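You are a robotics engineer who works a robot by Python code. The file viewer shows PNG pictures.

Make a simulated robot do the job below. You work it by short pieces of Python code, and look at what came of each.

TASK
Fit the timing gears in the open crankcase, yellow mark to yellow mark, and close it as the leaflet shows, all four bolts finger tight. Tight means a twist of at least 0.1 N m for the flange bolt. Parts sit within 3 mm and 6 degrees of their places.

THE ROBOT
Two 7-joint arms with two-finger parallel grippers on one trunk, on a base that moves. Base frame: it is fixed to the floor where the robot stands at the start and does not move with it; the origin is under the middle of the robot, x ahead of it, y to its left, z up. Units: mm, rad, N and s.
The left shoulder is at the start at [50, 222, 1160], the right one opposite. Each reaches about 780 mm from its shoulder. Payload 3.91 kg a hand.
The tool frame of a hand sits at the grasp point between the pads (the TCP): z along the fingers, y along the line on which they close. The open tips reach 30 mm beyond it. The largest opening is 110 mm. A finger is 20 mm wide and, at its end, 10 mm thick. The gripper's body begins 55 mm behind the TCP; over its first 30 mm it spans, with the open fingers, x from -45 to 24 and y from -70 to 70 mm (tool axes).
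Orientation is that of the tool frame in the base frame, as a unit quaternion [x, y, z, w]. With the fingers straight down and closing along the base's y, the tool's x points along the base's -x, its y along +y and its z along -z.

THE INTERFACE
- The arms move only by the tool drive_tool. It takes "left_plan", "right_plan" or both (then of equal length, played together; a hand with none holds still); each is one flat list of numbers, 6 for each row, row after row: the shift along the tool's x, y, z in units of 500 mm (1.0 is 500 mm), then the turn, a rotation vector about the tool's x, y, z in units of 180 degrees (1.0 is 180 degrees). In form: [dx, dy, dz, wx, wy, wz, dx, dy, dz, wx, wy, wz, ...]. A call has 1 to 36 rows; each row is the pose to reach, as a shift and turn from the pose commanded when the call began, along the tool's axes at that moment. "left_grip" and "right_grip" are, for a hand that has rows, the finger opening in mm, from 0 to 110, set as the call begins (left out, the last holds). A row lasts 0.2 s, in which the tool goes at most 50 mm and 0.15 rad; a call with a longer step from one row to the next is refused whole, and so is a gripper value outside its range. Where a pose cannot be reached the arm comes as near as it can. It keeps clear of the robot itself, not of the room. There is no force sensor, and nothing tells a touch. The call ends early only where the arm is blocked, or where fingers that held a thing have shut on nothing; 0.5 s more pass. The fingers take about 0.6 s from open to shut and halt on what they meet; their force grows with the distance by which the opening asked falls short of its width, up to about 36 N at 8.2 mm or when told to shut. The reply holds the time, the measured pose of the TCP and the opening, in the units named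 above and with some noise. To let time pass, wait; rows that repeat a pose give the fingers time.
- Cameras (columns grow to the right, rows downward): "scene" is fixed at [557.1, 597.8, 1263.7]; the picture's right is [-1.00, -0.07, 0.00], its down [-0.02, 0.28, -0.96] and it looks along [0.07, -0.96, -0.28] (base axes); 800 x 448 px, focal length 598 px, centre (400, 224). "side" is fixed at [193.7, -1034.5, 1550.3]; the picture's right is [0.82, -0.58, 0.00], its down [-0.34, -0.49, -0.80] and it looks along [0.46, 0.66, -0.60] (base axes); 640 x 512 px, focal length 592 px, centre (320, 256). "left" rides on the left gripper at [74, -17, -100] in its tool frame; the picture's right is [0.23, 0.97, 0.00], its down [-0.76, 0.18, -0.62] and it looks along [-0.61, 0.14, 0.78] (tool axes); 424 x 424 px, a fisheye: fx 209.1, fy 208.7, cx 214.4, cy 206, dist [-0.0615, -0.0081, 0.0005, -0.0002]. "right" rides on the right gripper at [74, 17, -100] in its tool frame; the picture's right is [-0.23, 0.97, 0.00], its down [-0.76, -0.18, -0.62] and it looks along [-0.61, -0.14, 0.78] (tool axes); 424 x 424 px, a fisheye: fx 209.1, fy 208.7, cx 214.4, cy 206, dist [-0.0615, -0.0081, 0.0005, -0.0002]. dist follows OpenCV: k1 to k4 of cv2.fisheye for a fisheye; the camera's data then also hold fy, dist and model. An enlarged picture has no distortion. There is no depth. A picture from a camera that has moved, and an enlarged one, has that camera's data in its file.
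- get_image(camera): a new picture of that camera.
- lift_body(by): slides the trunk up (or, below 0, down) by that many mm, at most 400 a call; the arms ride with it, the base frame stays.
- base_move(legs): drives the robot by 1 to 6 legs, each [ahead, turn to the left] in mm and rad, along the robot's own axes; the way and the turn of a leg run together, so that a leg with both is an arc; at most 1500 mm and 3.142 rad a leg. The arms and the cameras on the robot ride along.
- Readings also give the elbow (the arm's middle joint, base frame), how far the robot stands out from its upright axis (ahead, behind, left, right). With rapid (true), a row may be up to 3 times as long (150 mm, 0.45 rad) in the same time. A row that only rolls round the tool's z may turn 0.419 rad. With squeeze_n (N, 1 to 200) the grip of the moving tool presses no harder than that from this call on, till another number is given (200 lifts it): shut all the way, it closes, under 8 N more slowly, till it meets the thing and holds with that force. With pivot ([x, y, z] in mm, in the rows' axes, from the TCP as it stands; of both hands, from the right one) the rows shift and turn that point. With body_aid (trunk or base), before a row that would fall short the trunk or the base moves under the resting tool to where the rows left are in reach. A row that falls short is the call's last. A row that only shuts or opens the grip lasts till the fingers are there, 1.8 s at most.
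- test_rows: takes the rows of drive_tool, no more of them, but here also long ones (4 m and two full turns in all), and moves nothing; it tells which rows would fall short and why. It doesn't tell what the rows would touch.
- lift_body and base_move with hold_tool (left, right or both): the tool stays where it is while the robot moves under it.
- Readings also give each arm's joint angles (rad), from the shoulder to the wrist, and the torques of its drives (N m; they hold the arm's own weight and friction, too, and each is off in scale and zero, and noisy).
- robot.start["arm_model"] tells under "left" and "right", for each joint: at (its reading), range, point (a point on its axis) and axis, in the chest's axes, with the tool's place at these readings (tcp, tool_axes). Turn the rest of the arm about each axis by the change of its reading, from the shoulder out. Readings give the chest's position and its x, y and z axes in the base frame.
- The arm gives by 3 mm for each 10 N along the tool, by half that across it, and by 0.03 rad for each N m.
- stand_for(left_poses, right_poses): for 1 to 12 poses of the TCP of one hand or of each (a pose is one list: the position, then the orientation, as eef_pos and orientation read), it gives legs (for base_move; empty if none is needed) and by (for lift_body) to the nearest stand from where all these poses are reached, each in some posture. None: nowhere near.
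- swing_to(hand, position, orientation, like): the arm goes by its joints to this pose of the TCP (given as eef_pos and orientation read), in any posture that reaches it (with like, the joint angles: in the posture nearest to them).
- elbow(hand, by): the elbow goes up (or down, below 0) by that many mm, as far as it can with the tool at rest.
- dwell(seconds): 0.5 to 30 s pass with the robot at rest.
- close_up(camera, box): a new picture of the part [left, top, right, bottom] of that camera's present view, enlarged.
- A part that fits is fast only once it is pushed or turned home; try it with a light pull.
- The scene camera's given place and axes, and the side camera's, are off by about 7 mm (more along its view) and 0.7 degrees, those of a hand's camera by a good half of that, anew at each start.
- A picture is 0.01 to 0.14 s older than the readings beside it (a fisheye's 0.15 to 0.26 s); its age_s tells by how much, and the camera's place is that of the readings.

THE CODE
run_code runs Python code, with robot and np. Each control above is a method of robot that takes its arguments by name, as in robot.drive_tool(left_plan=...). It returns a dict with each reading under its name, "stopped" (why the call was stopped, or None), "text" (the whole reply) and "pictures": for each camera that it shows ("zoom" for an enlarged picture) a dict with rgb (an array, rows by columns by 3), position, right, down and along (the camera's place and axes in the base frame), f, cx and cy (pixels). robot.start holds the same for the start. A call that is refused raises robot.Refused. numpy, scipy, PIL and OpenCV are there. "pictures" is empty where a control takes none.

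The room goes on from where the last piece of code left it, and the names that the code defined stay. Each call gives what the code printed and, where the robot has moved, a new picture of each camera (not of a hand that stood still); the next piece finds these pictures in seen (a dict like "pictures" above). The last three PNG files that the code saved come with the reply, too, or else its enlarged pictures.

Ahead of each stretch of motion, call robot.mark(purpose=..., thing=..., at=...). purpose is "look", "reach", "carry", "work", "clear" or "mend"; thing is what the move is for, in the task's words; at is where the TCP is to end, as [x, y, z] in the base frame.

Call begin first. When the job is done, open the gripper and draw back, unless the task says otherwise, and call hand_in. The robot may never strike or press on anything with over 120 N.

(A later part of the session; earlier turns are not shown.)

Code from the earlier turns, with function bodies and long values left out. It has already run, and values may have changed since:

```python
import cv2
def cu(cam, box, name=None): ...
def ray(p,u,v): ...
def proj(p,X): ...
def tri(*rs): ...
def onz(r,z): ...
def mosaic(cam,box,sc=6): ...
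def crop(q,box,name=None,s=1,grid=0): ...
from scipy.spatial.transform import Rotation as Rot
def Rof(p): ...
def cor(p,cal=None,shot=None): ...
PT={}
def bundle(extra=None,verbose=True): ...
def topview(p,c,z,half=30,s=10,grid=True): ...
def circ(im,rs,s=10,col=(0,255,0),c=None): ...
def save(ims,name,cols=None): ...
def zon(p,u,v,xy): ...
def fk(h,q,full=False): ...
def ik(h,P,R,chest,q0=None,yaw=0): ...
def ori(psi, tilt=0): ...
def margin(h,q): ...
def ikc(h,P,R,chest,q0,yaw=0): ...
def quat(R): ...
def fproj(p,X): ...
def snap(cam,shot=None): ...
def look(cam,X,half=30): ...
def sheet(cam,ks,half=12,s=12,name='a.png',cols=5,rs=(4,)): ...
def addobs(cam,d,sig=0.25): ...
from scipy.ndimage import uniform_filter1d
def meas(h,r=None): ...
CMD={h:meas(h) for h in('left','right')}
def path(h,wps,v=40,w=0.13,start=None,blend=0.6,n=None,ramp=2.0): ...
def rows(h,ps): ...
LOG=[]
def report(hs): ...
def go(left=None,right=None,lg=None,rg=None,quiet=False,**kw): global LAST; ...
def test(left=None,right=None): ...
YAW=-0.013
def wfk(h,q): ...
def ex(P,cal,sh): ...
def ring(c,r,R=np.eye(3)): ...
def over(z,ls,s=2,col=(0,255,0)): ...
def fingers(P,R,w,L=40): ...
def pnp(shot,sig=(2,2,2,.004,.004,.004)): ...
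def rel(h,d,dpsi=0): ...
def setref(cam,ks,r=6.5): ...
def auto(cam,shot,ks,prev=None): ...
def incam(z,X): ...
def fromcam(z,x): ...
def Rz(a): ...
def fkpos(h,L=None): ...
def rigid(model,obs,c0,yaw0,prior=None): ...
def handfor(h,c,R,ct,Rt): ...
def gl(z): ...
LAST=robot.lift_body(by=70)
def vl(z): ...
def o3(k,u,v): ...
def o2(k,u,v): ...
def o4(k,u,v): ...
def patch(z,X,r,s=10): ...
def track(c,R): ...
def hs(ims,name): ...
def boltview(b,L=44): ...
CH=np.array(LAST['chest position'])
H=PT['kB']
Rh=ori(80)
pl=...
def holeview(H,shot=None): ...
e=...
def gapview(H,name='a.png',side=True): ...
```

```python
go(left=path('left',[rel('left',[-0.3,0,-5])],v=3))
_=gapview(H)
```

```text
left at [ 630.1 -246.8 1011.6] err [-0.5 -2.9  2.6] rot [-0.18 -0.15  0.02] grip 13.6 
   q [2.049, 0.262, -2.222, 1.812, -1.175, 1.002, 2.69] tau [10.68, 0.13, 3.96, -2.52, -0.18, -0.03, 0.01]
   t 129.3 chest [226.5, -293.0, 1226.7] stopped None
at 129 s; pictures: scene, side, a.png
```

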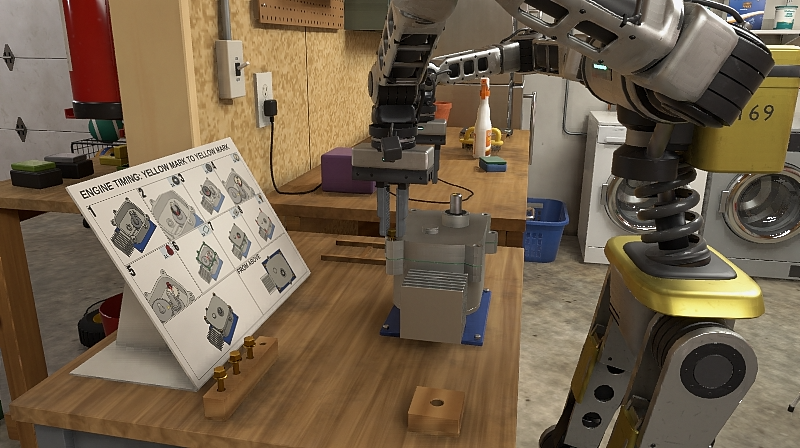

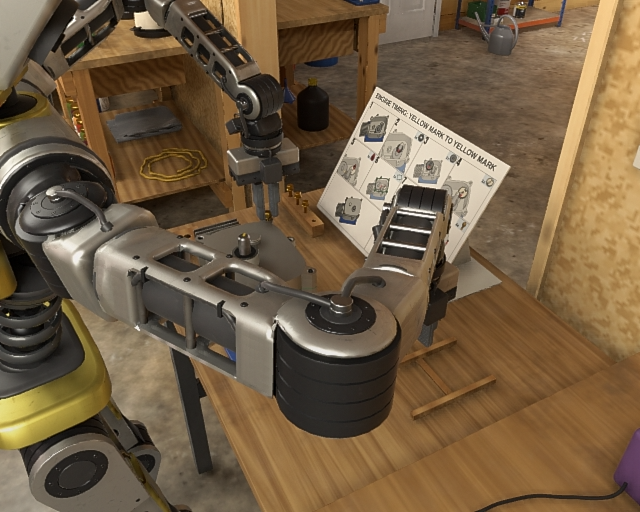

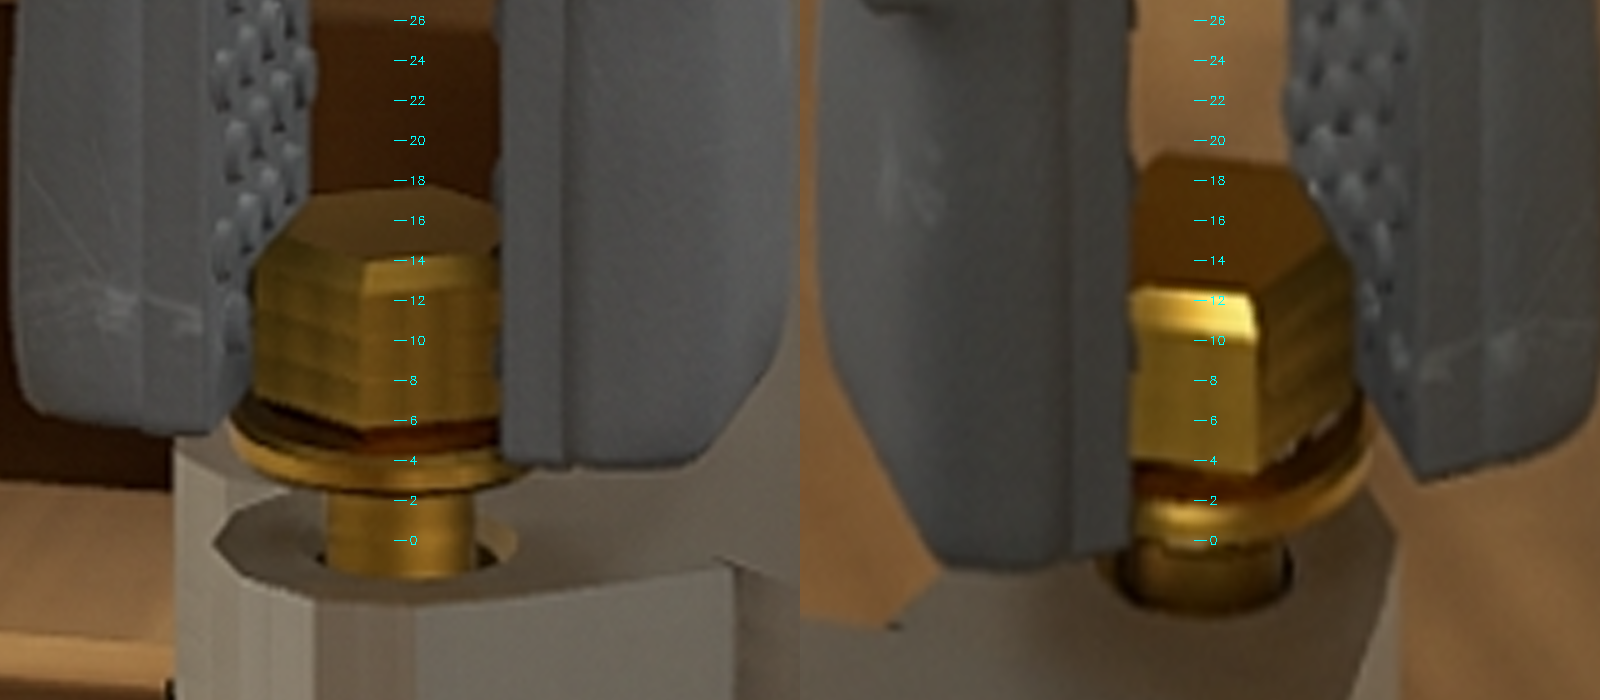

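```python
def roll(h,deg,w=0.41,ramp=1.0):
    P,R=CMD[h]; a=np.radians(abs(deg)); N=int(np.ceil(a/w+ramp))
    tt=np.linspace(0,N,N*50+1); vel=np.clip(np.minimum(tt,N-tt)/min(ramp,N/2),0,1); u=np.cumsum(vel); u/=u[-1]
    return [(P,R@Rz(deg*u[i*50])) for i in range(1,N+1)]
robot.mark(purpose='work',thing='flange bolt',at=CMD['left'][0].tolist())
pl=roll('left',315); test(left=pl); go(left=pl)
_=gapview(H)
```

```text
left hand would fall short: row 9, 10, 11, 12, 13, 14, 15 (row 9: joint 3, 7 at its end (1 is at the shoulder); short by 1.0 mm and 2.304 rad; another posture of the arm reaches the last pose; with body_aid the robot looks for a place from which the rows are in reach)
left at [ 629.6 -245.2 1009.8] err [-1.  -1.3  0.8] rot [-0.36 -0.2  -0.44] grip 13.6 
   q [1.758, 0.408, -1.871, 1.815, -1.456, 1.306, -2.728] tau [11.53, 0.02, 5.3, 0.27, 0.43, 0.36, 0.0]
   t 132.8 chest [227.3, -293.2, 1226.2] stopped None
at 133 s; pictures: scene, left, side, a.png
```

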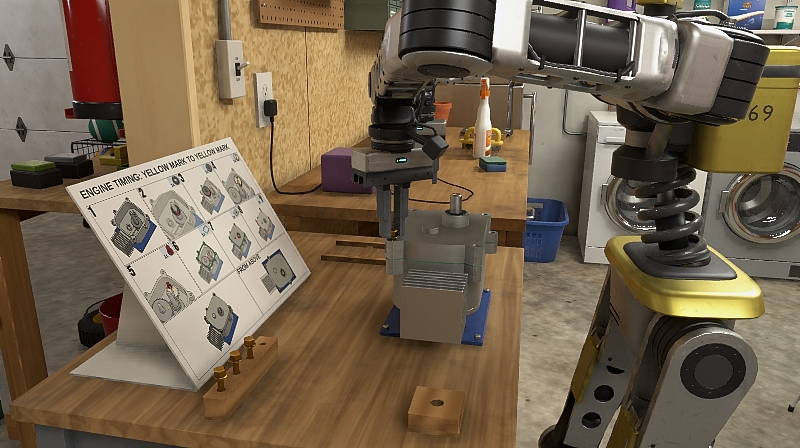

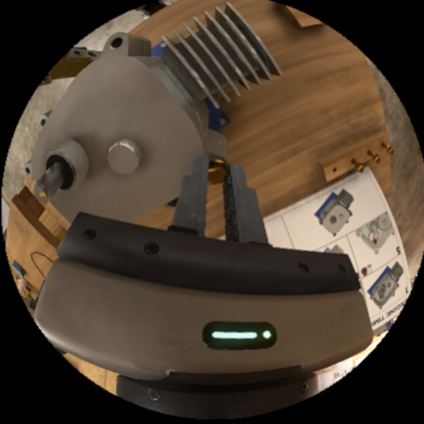

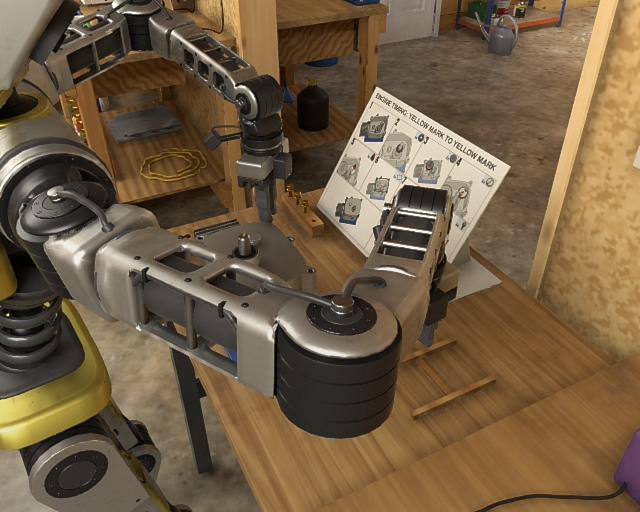

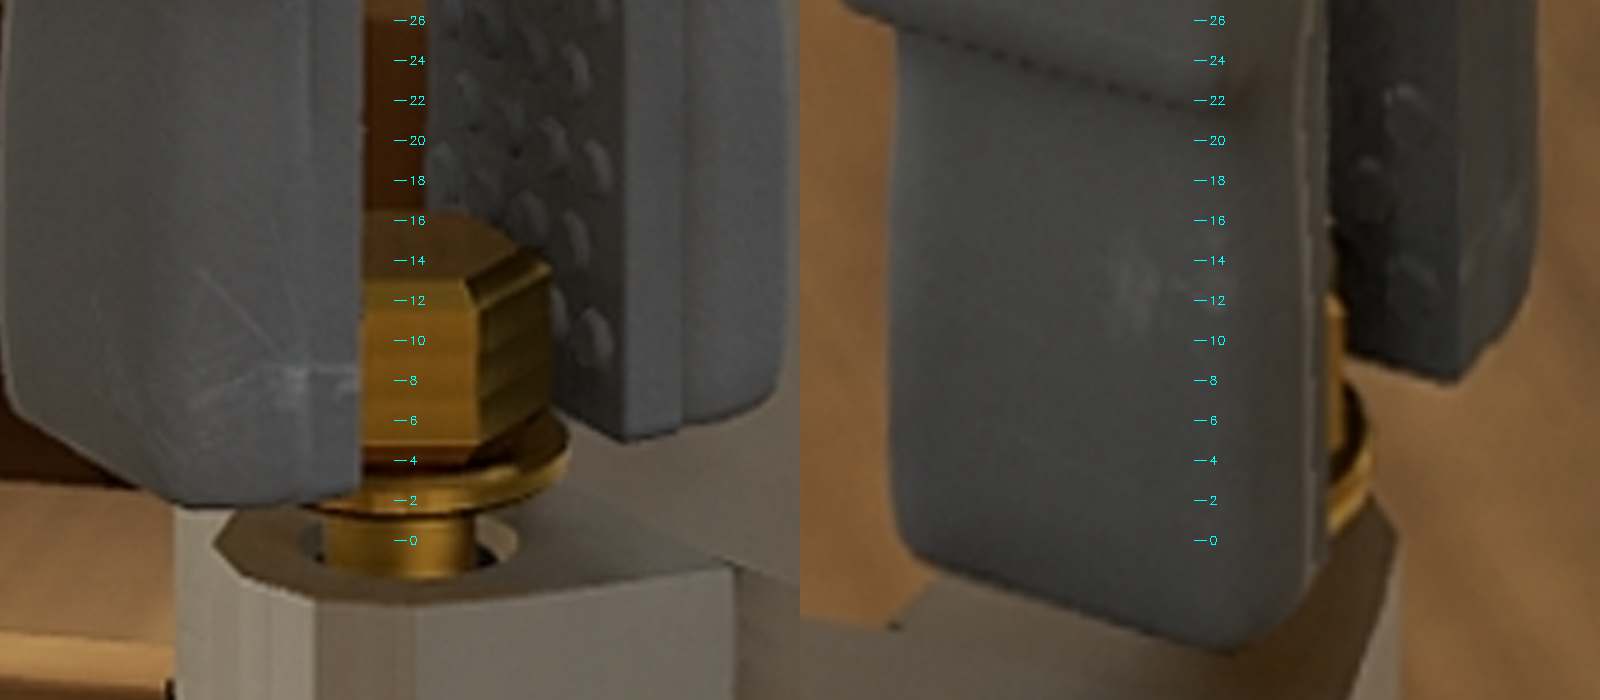

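```python
def rows(h,ps):
    P0,R0=CMD[h]; out=[]; prev=np.zeros(3)
    for P,R in ps:
        w=Rot.from_matrix(R0.T@R).as_rotvec(); n=np.linalg.norm(w)
        if UNWRAP and n>1e-9:
            w2=w-2*np.pi*w/n
            if np.linalg.norm(w2-prev)<np.linalg.norm(w-prev): w=w2
        prev=w; out+=list(R0.T@(P-P0)/500)+list(w/np.pi)
    return [float(x) for x in out]
UNWRAP=True
def stroke(h,deg,d=(0,0,0),hold=True,w=0.41):
    P,R=CMD[h]; sg=np.sign(deg); a=abs(deg); a0=min(8,a); rest=a-a0; out=[(P,R)] if hold else []
    P1=P+np.array(d,float); out.append((P1,R@Rz(sg*a0)))
    if rest>0:
        N=int(np.ceil(np.radians(rest)/w+0.5)); st=np.r_[np.ones(N-1),0.5] if N>1 else np.ones(1); u=np.cumsum(st)/st.sum()
        out+=[(P1,R@Rz(sg*(a0+rest*x))) for x in u]
    return out
try: test(left=stroke('left',-300,(0,0,1.4)))
except robot.Refused as e_: print('refused',e_)
```

```text
every row is in reach
at 133 s; pictures: scene, side
```

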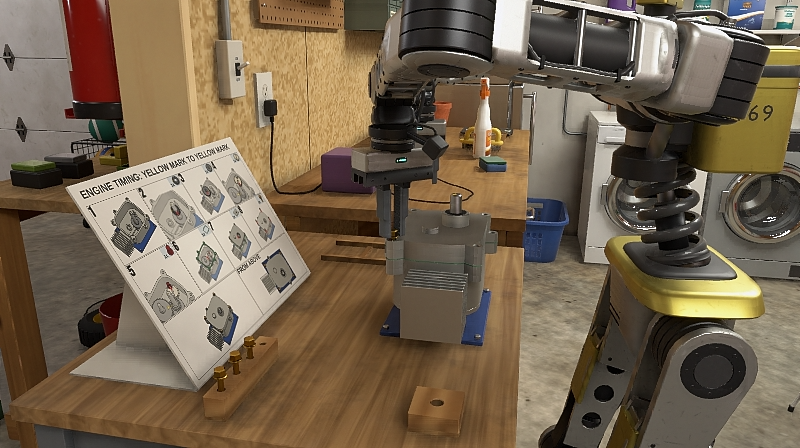

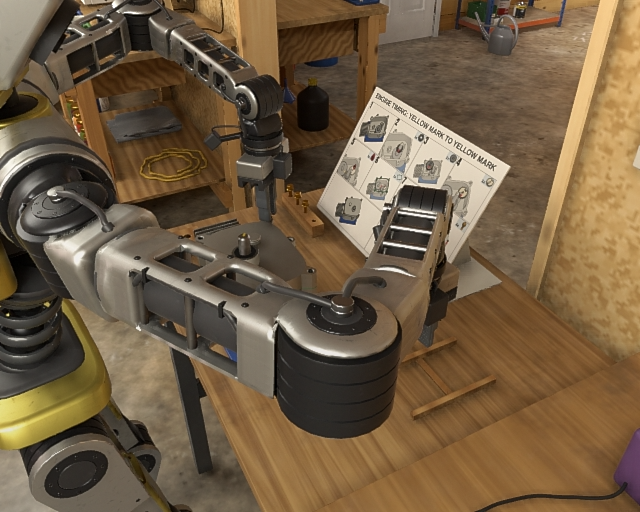

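```python
try: go(left=stroke('left',-300,(0,0,1.4)),lg=23)
except robot.Refused as e_:
    print('refused',e_); UNWRAP=False; go(left=stroke('left',-300,(0,0,1.4)),lg=23)
ims=gapview(H,None); snap('left'); z1=look('left',H+[0,0,10],20); hs([ims[0],ims[1][:,50:750],over(z1,[])[74:774,174:674]],'a.png')
```

```text
left at [ 630.7 -247.5 1010.7] err [ 0.1 -3.6  0.3] rot [-0.07 -0.32  0.09] grip 23.4 
   q [2.035, 0.271, -2.199, 1.813, -1.197, 1.023, 2.442] tau [11.55, 0.56, 4.74, -1.93, 0.05, 0.02, 0.04]
   t 136.5 chest [225.4, -293.7, 1225.6] stopped None
at 136 s; pictures: scene, left, side, a.png
```

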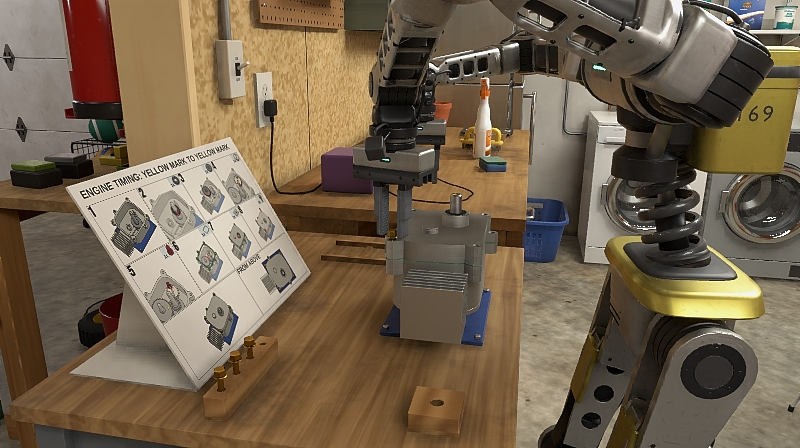

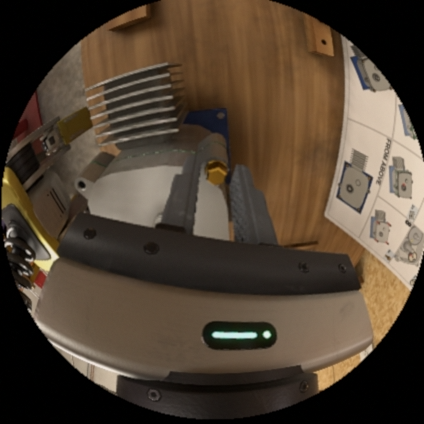

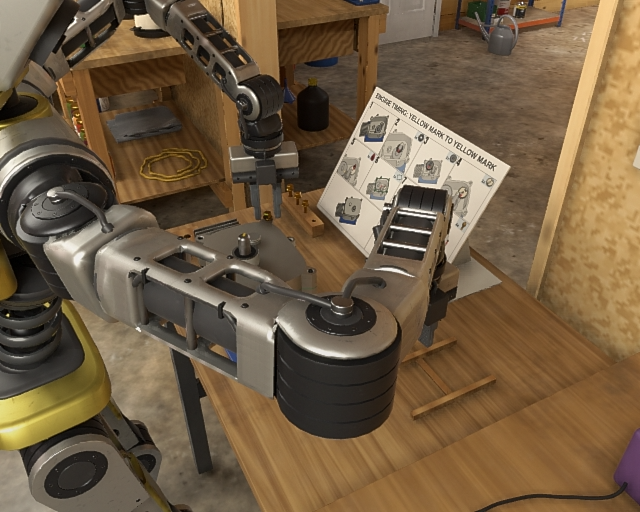

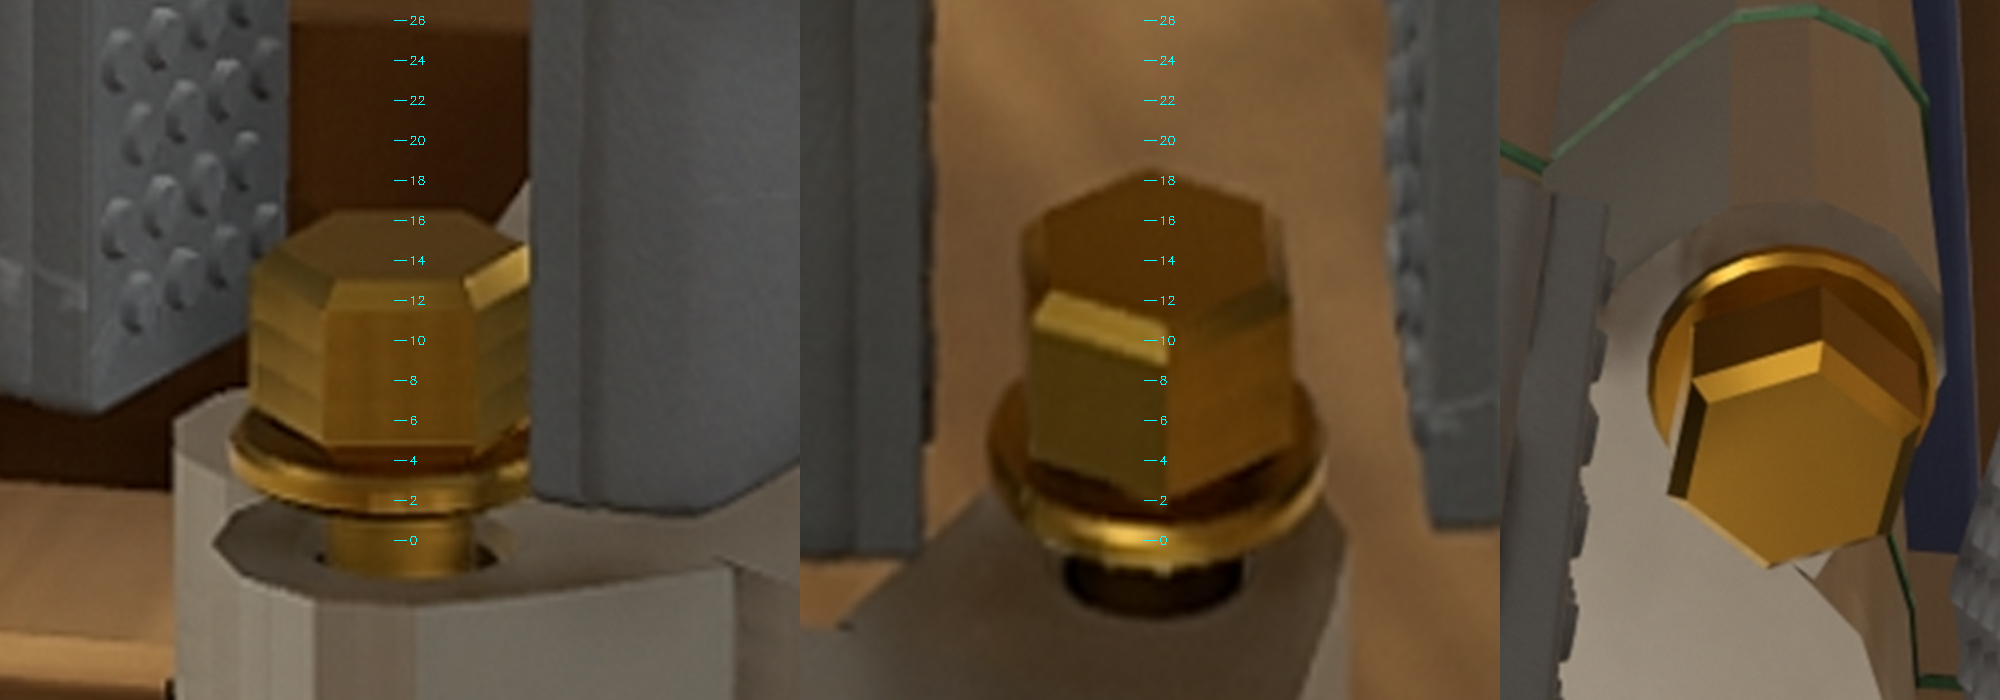

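```python
ims=[gapview(H,None,False)[0][100:,150:650]]
for i in range(3):
    go(left=stroke('left',300,(-0.4,0.4,-1.04) if i==0 else (0,0,-1.04)),lg=0,squeeze_n=22)
    go(left=stroke('left',-300),lg=23,squeeze_n=200,quiet=True)
    ims.append(gapview(H,None,False)[0][100:,150:650])
report(['left']); hs(ims,'a.png')
```

```text
left at [ 630.7 -246.7 1010. ] err [ 0.5 -3.2  0.6] rot [-0.26 -0.25 -0.18] grip 13.6 
   q [1.754, 0.405, -1.869, 1.813, -1.461, 1.309, -2.721] tau [11.73, 0.47, 5.0, -0.33, 0.31, 0.66, 0.05]
   t 140.3 chest [225.7, -293.9, 1226.1] stopped None
left at [ 630.6 -246.1 1010.3] err [ 0.4 -2.6  2. ] rot [ 0.    0.   -0.28] grip 13.8 
   q [1.742, 0.407, -1.855, 1.81, -1.464, 1.326, -2.728] tau [11.71, 0.58, 5.68, -0.82, 0.05, 0.19, 0.06]
   t 147.6 chest [226.5, -292.9, 1224.4] stopped None
left at [ 630.6 -246.1 1007.9] err [ 0.4 -2.6  0.6] rot [-0.36 -0.2  -0.44] grip 13.6 
   q [1.738, 0.41, -1.857, 1.815, -1.475, 1.318, -2.724] tau [12.83, 0.63, 5.19, -0.89, 0.21, 0.66, 0.03]
   t 155.2 chest [226.7, -292.9, 1226.6] stopped None
left at [ 629.8 -246.9 1008. ] err [-0.4 -3.4  0.7] rot [-0.04 -0.16  0.09] grip 22.9 
   q [2.007, 0.286, -2.176, 1.812, -1.225, 1.044, 2.45] tau [11.71, 1.72, 4.7, -1.94, 0.01, 0.16, 0.0]
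   t 158.9 chest [226.0, -292.4, 1224.8] stopped None
at 159 s; pictures: scene, side, a.png
```

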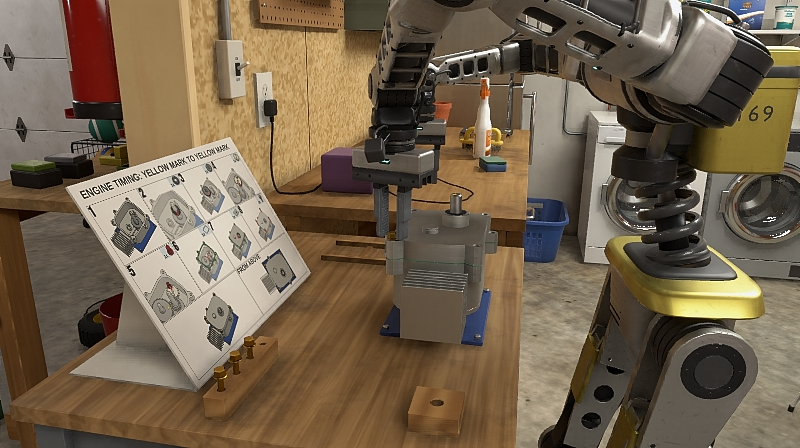

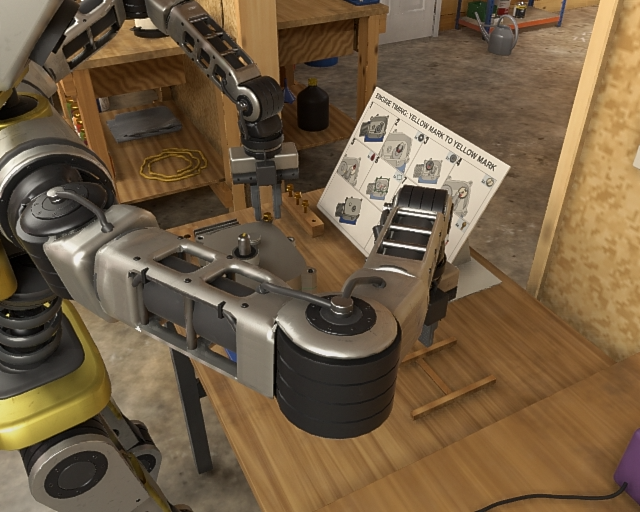

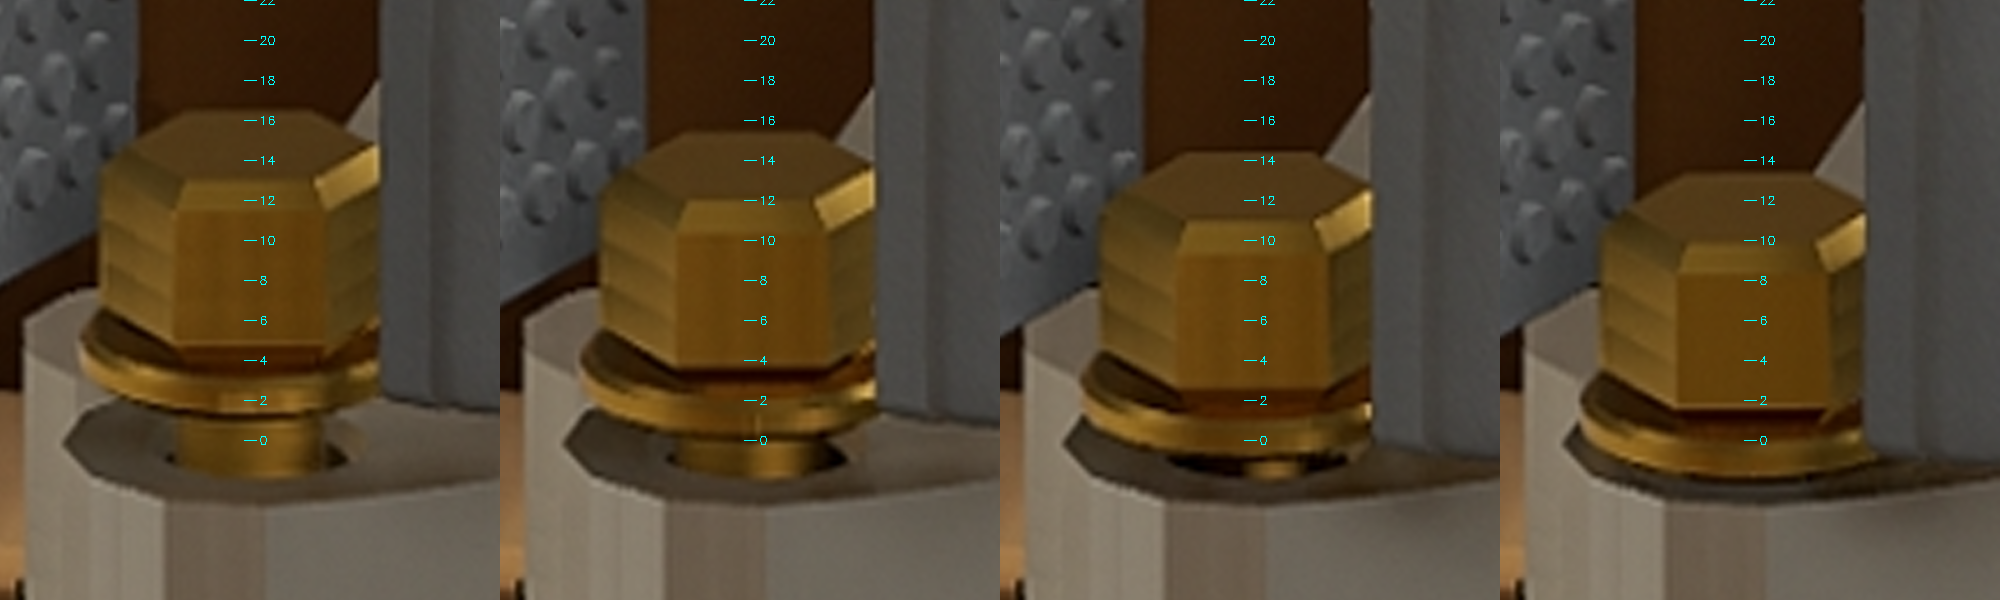

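```python
go(left=stroke('left',190,(0,0,-0.6)),lg=0,squeeze_n=28)
tot=190
while tot<300:
    t7=LAST['left_joint torques'][6]
    if t7<-0.12 or LAST['left_gripper_width']>14.3: break
    go(left=[(CMD['left'][0],CMD['left'][1]@Rz(15))],quiet=True); tot+=15
    print(tot,LAST['t'],LAST['left_joint torques'][6],LAST['left_gripper_width'],LAST['left_joint angles'][6],np.degrees(Rot.from_matrix(meas('left')[1]@CMD['left'][1].T).as_rotvec()).round(2))
ims=gapview(H,None); snap('left'); z1=look('left',H+[0,0,10],20); hs([ims[0],ims[1][:,50:750],over(z1,[])[74:774,174:674]],'a.png')
```

```text
left at [ 630.1 -246.1 1008. ] err [-0.1 -2.6  1.3] rot [-0.11  0.2  -0.08] grip 13.4 
   q [1.806, 0.384, -1.939, 1.81, -1.414, 1.253, -0.812] tau [11.98, 1.06, 5.64, -1.03, -0.08, 0.09, 0.03]
   t 161.9 chest [225.7, -293.0, 1226.4] stopped None
205 162.5 0.0 13.4 -1.07 [-0.04  0.11 -0.12]
220 163.1 -0.07 13.4 -1.328 [-0.02  0.11  0.07]
235 163.7 0.0 13.3 -1.6 [-0.02  0.23 -0.36]
250 164.4 0.1 12.4 -1.861 [-0.46  0.02 -0.39]
265 165.1 -0.1 12.1 -2.117 [-0.21  0.15 -0.04]
280 165.6 -0.17 12.6 -2.374 [0.03 0.11 0.09]
at 166 s; pictures: scene, left, side, a.png
```

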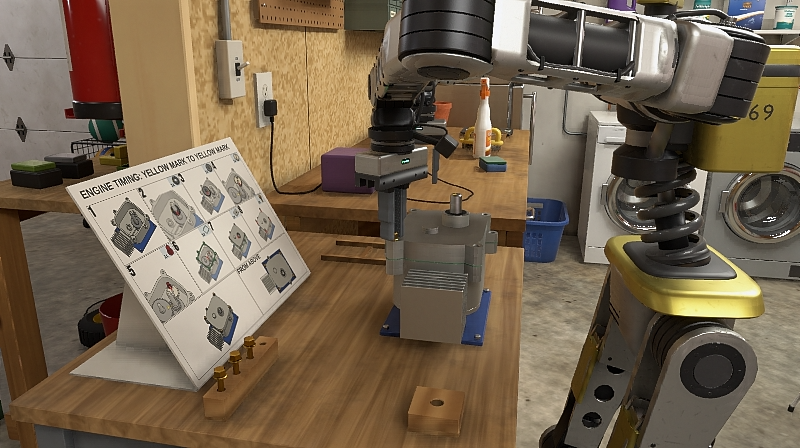

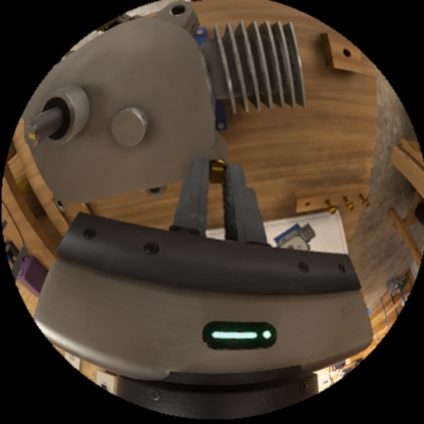

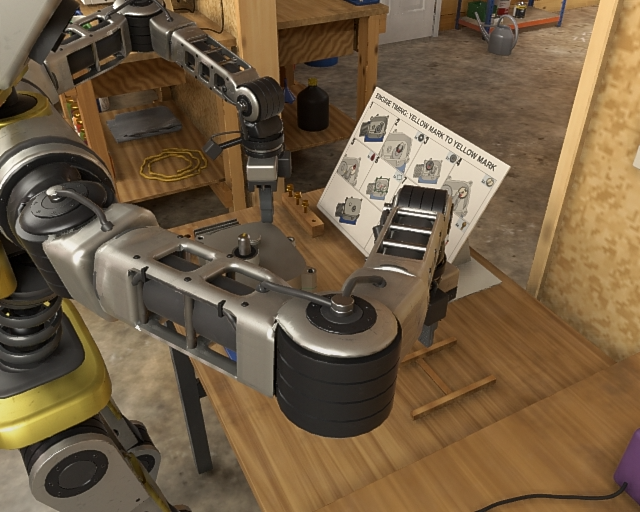

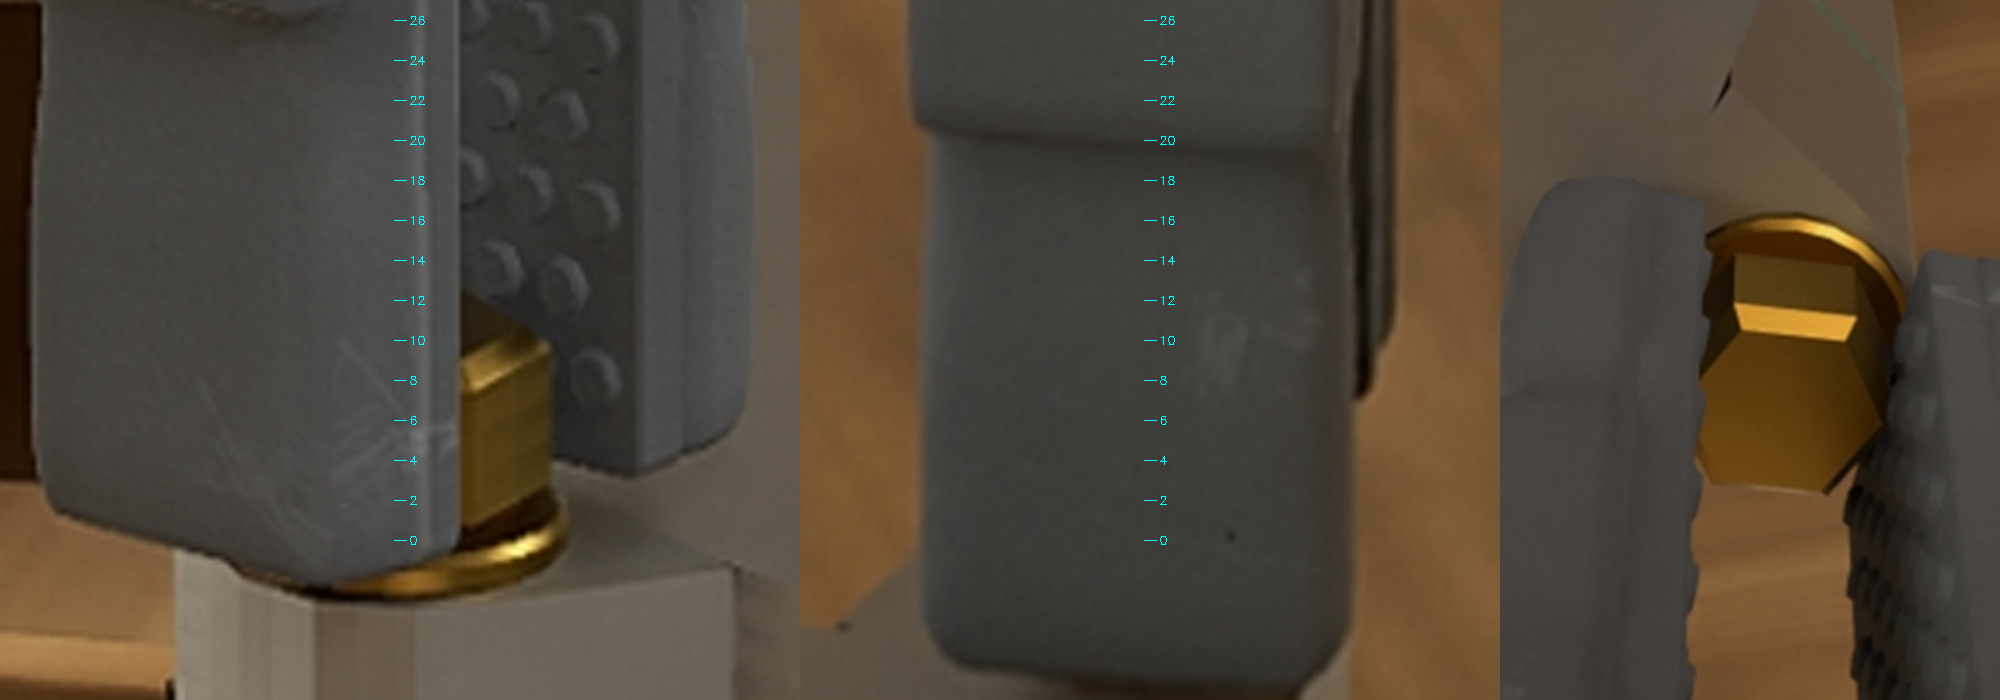

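```python
base7=np.array([L['left_joint torques'][6] for L,C in LOG if L['t']<162]); print(base7.mean(),base7.std(),len(base7))
ts=[]
for i in range(3):
    LAST=robot.dwell(seconds=0.5); ts.append(LAST['left_joint torques'][6]); print(LAST['left_joint torques'],LAST['left_gripper_width'],LAST['left_joint angles'][6])
print(np.mean(ts)-base7.mean())
snap('left'); z1=look('left',H+[0,0,10],20); hs([over(z1,[])[74:774,174:674]],'a.png')
```

```text
0.050958904109589045 0.03097344791125704 73
[11.67, 0.55, 4.75, -0.16, -0.14, 0.05, -0.02] 12.6 -2.374
[11.58, 0.55, 5.12, -0.69, 0.05, 0.02, -0.04] 12.6 -2.375
[11.48, 0.44, 5.18, -0.46, -0.01, 0.05, -0.04] 12.6 -2.375
-0.08429223744292239
at 167 s; pictures: scene, side, a.png
```

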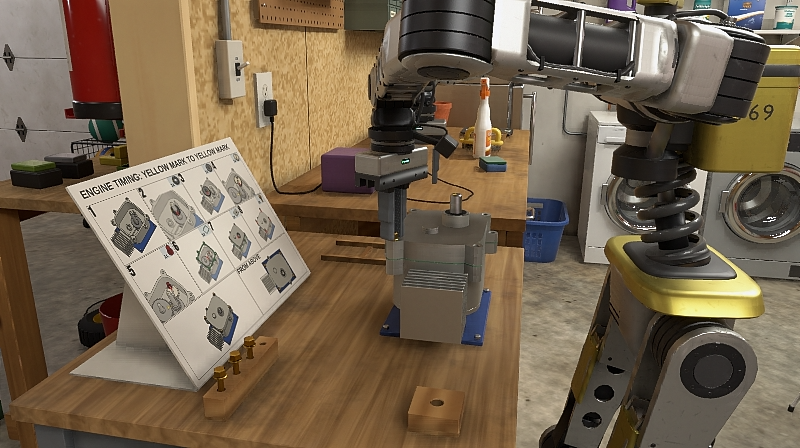

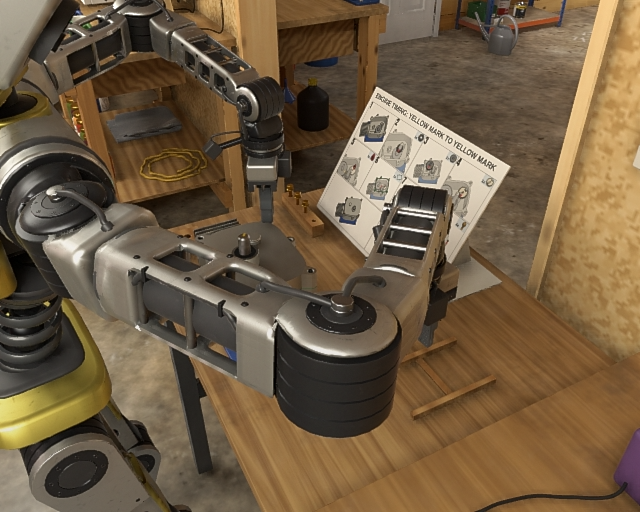

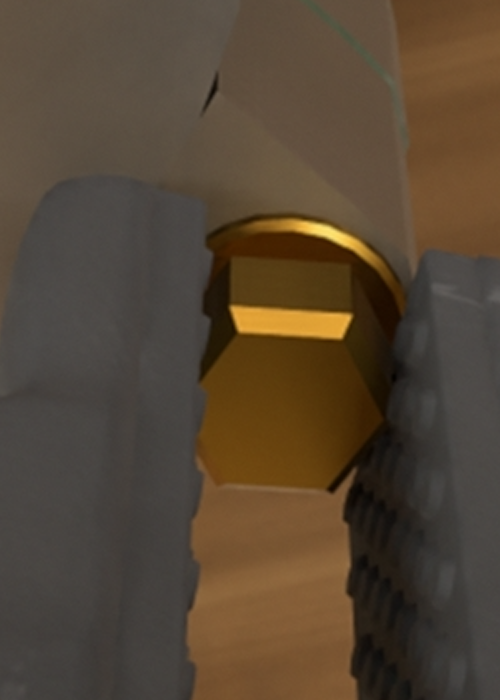

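```python
def hexview(H,zt=10.8):
    snap('left'); z=look('left',H+[0,0,zt],14); return topview(z,H,H[2]+zt,12,20,False)
def hexang(im):
    g=cv2.GaussianBlur(im[...,0].astype(np.float32),(0,0),2); gx=cv2.Sobel(g,cv2.CV_32F,1,0); gy=cv2.Sobel(g,cv2.CV_32F,0,1)
    m=(im[...,0].astype(int)>2.2*im[...,2]).astype(np.uint8); m=cv2.erode(m,np.ones((15,15),np.uint8))
    a=np.degrees(np.arctan2(-gx,-gy))%60; w=np.hypot(gx,gy)**2*m
    h=np.histogram(a,120,(0,60),weights=w)[0]; h=uniform_filter1d(h,5,mode='wrap'); return h.argmax()*.5+.25
def psi(h): R=CMD[h][1]; return np.degrees(np.arctan2(R[1,0],R[0,0]))
i0=hexview(H); a0=hexang(i0); lag=(a0-psi('left')-90)%60; print('flat normal',a0,'psi',psi('left'),'lag',lag)
if 14<lag<32:
    go(left=stroke('left',-lag),lg=20,squeeze_n=200,quiet=True)
    go(left=stroke('left',8),lg=0); i1=hexview(H); print(hexang(i1))
    go(left=stroke('left',8,hold=False)); i2=hexview(H); print(hexang(i2))
    LAST=robot.dwell(seconds=0.5); print(LAST['left_joint torques'])
    hs([i0,i1,i2],'a.png')
else: hs([i0],'a.png')
```

```text
flat normal 34.75 psi 145.0 lag 39.75
at 167 s; pictures: a.png
```

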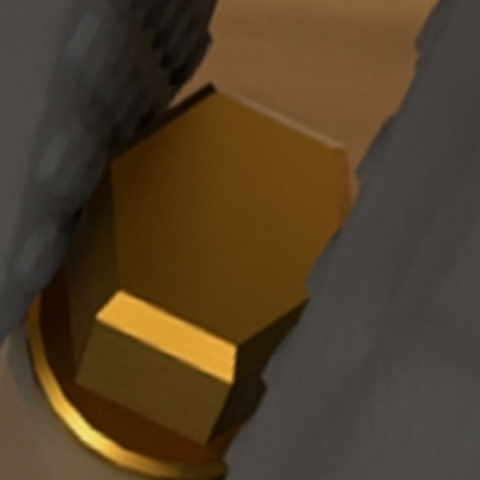

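```python
ims=[i0]
for i in range(2):
    go(left=stroke('left',8,hold=(i==0)),lg=0,squeeze_n=200); im=hexview(H); ims.append(im); print('hex',hexang(im))
LAST=robot.dwell(seconds=0.5); print(LAST['left_joint torques'])
hs(ims,'a.png')
```

```text
left at [ 630.8 -246.7 1007.1] err [ 0.6 -3.2  0.4] rot [-0.36  0.02  0.18] grip 13.0 
   q [1.74, 0.41, -1.864, 1.812, -1.468, 1.309, -2.51] tau [11.0, 0.3, 5.16, -0.73, -0.11, 0.18, -0.17]
   t 167.9 chest [224.6, -291.7, 1225.9] stopped None
hex 31.25
left at [ 630.9 -246.9 1007.1] err [ 0.7 -3.4  0.4] rot [-0.15 -0.05  0.18] grip 13.5 
   q [1.735, 0.407, -1.857, 1.808, -1.471, 1.319, -2.651] tau [12.08, 1.06, 5.82, -0.23, -0.03, 0.15, -0.13]
   t 168.4 chest [224.8, -291.8, 1225.8] stopped None
hex 29.75
[12.2, 0.46, 5.63, -0.69, 0.25, 0.31, -0.08]
at 169 s; pictures: scene, left, side, a.png
```

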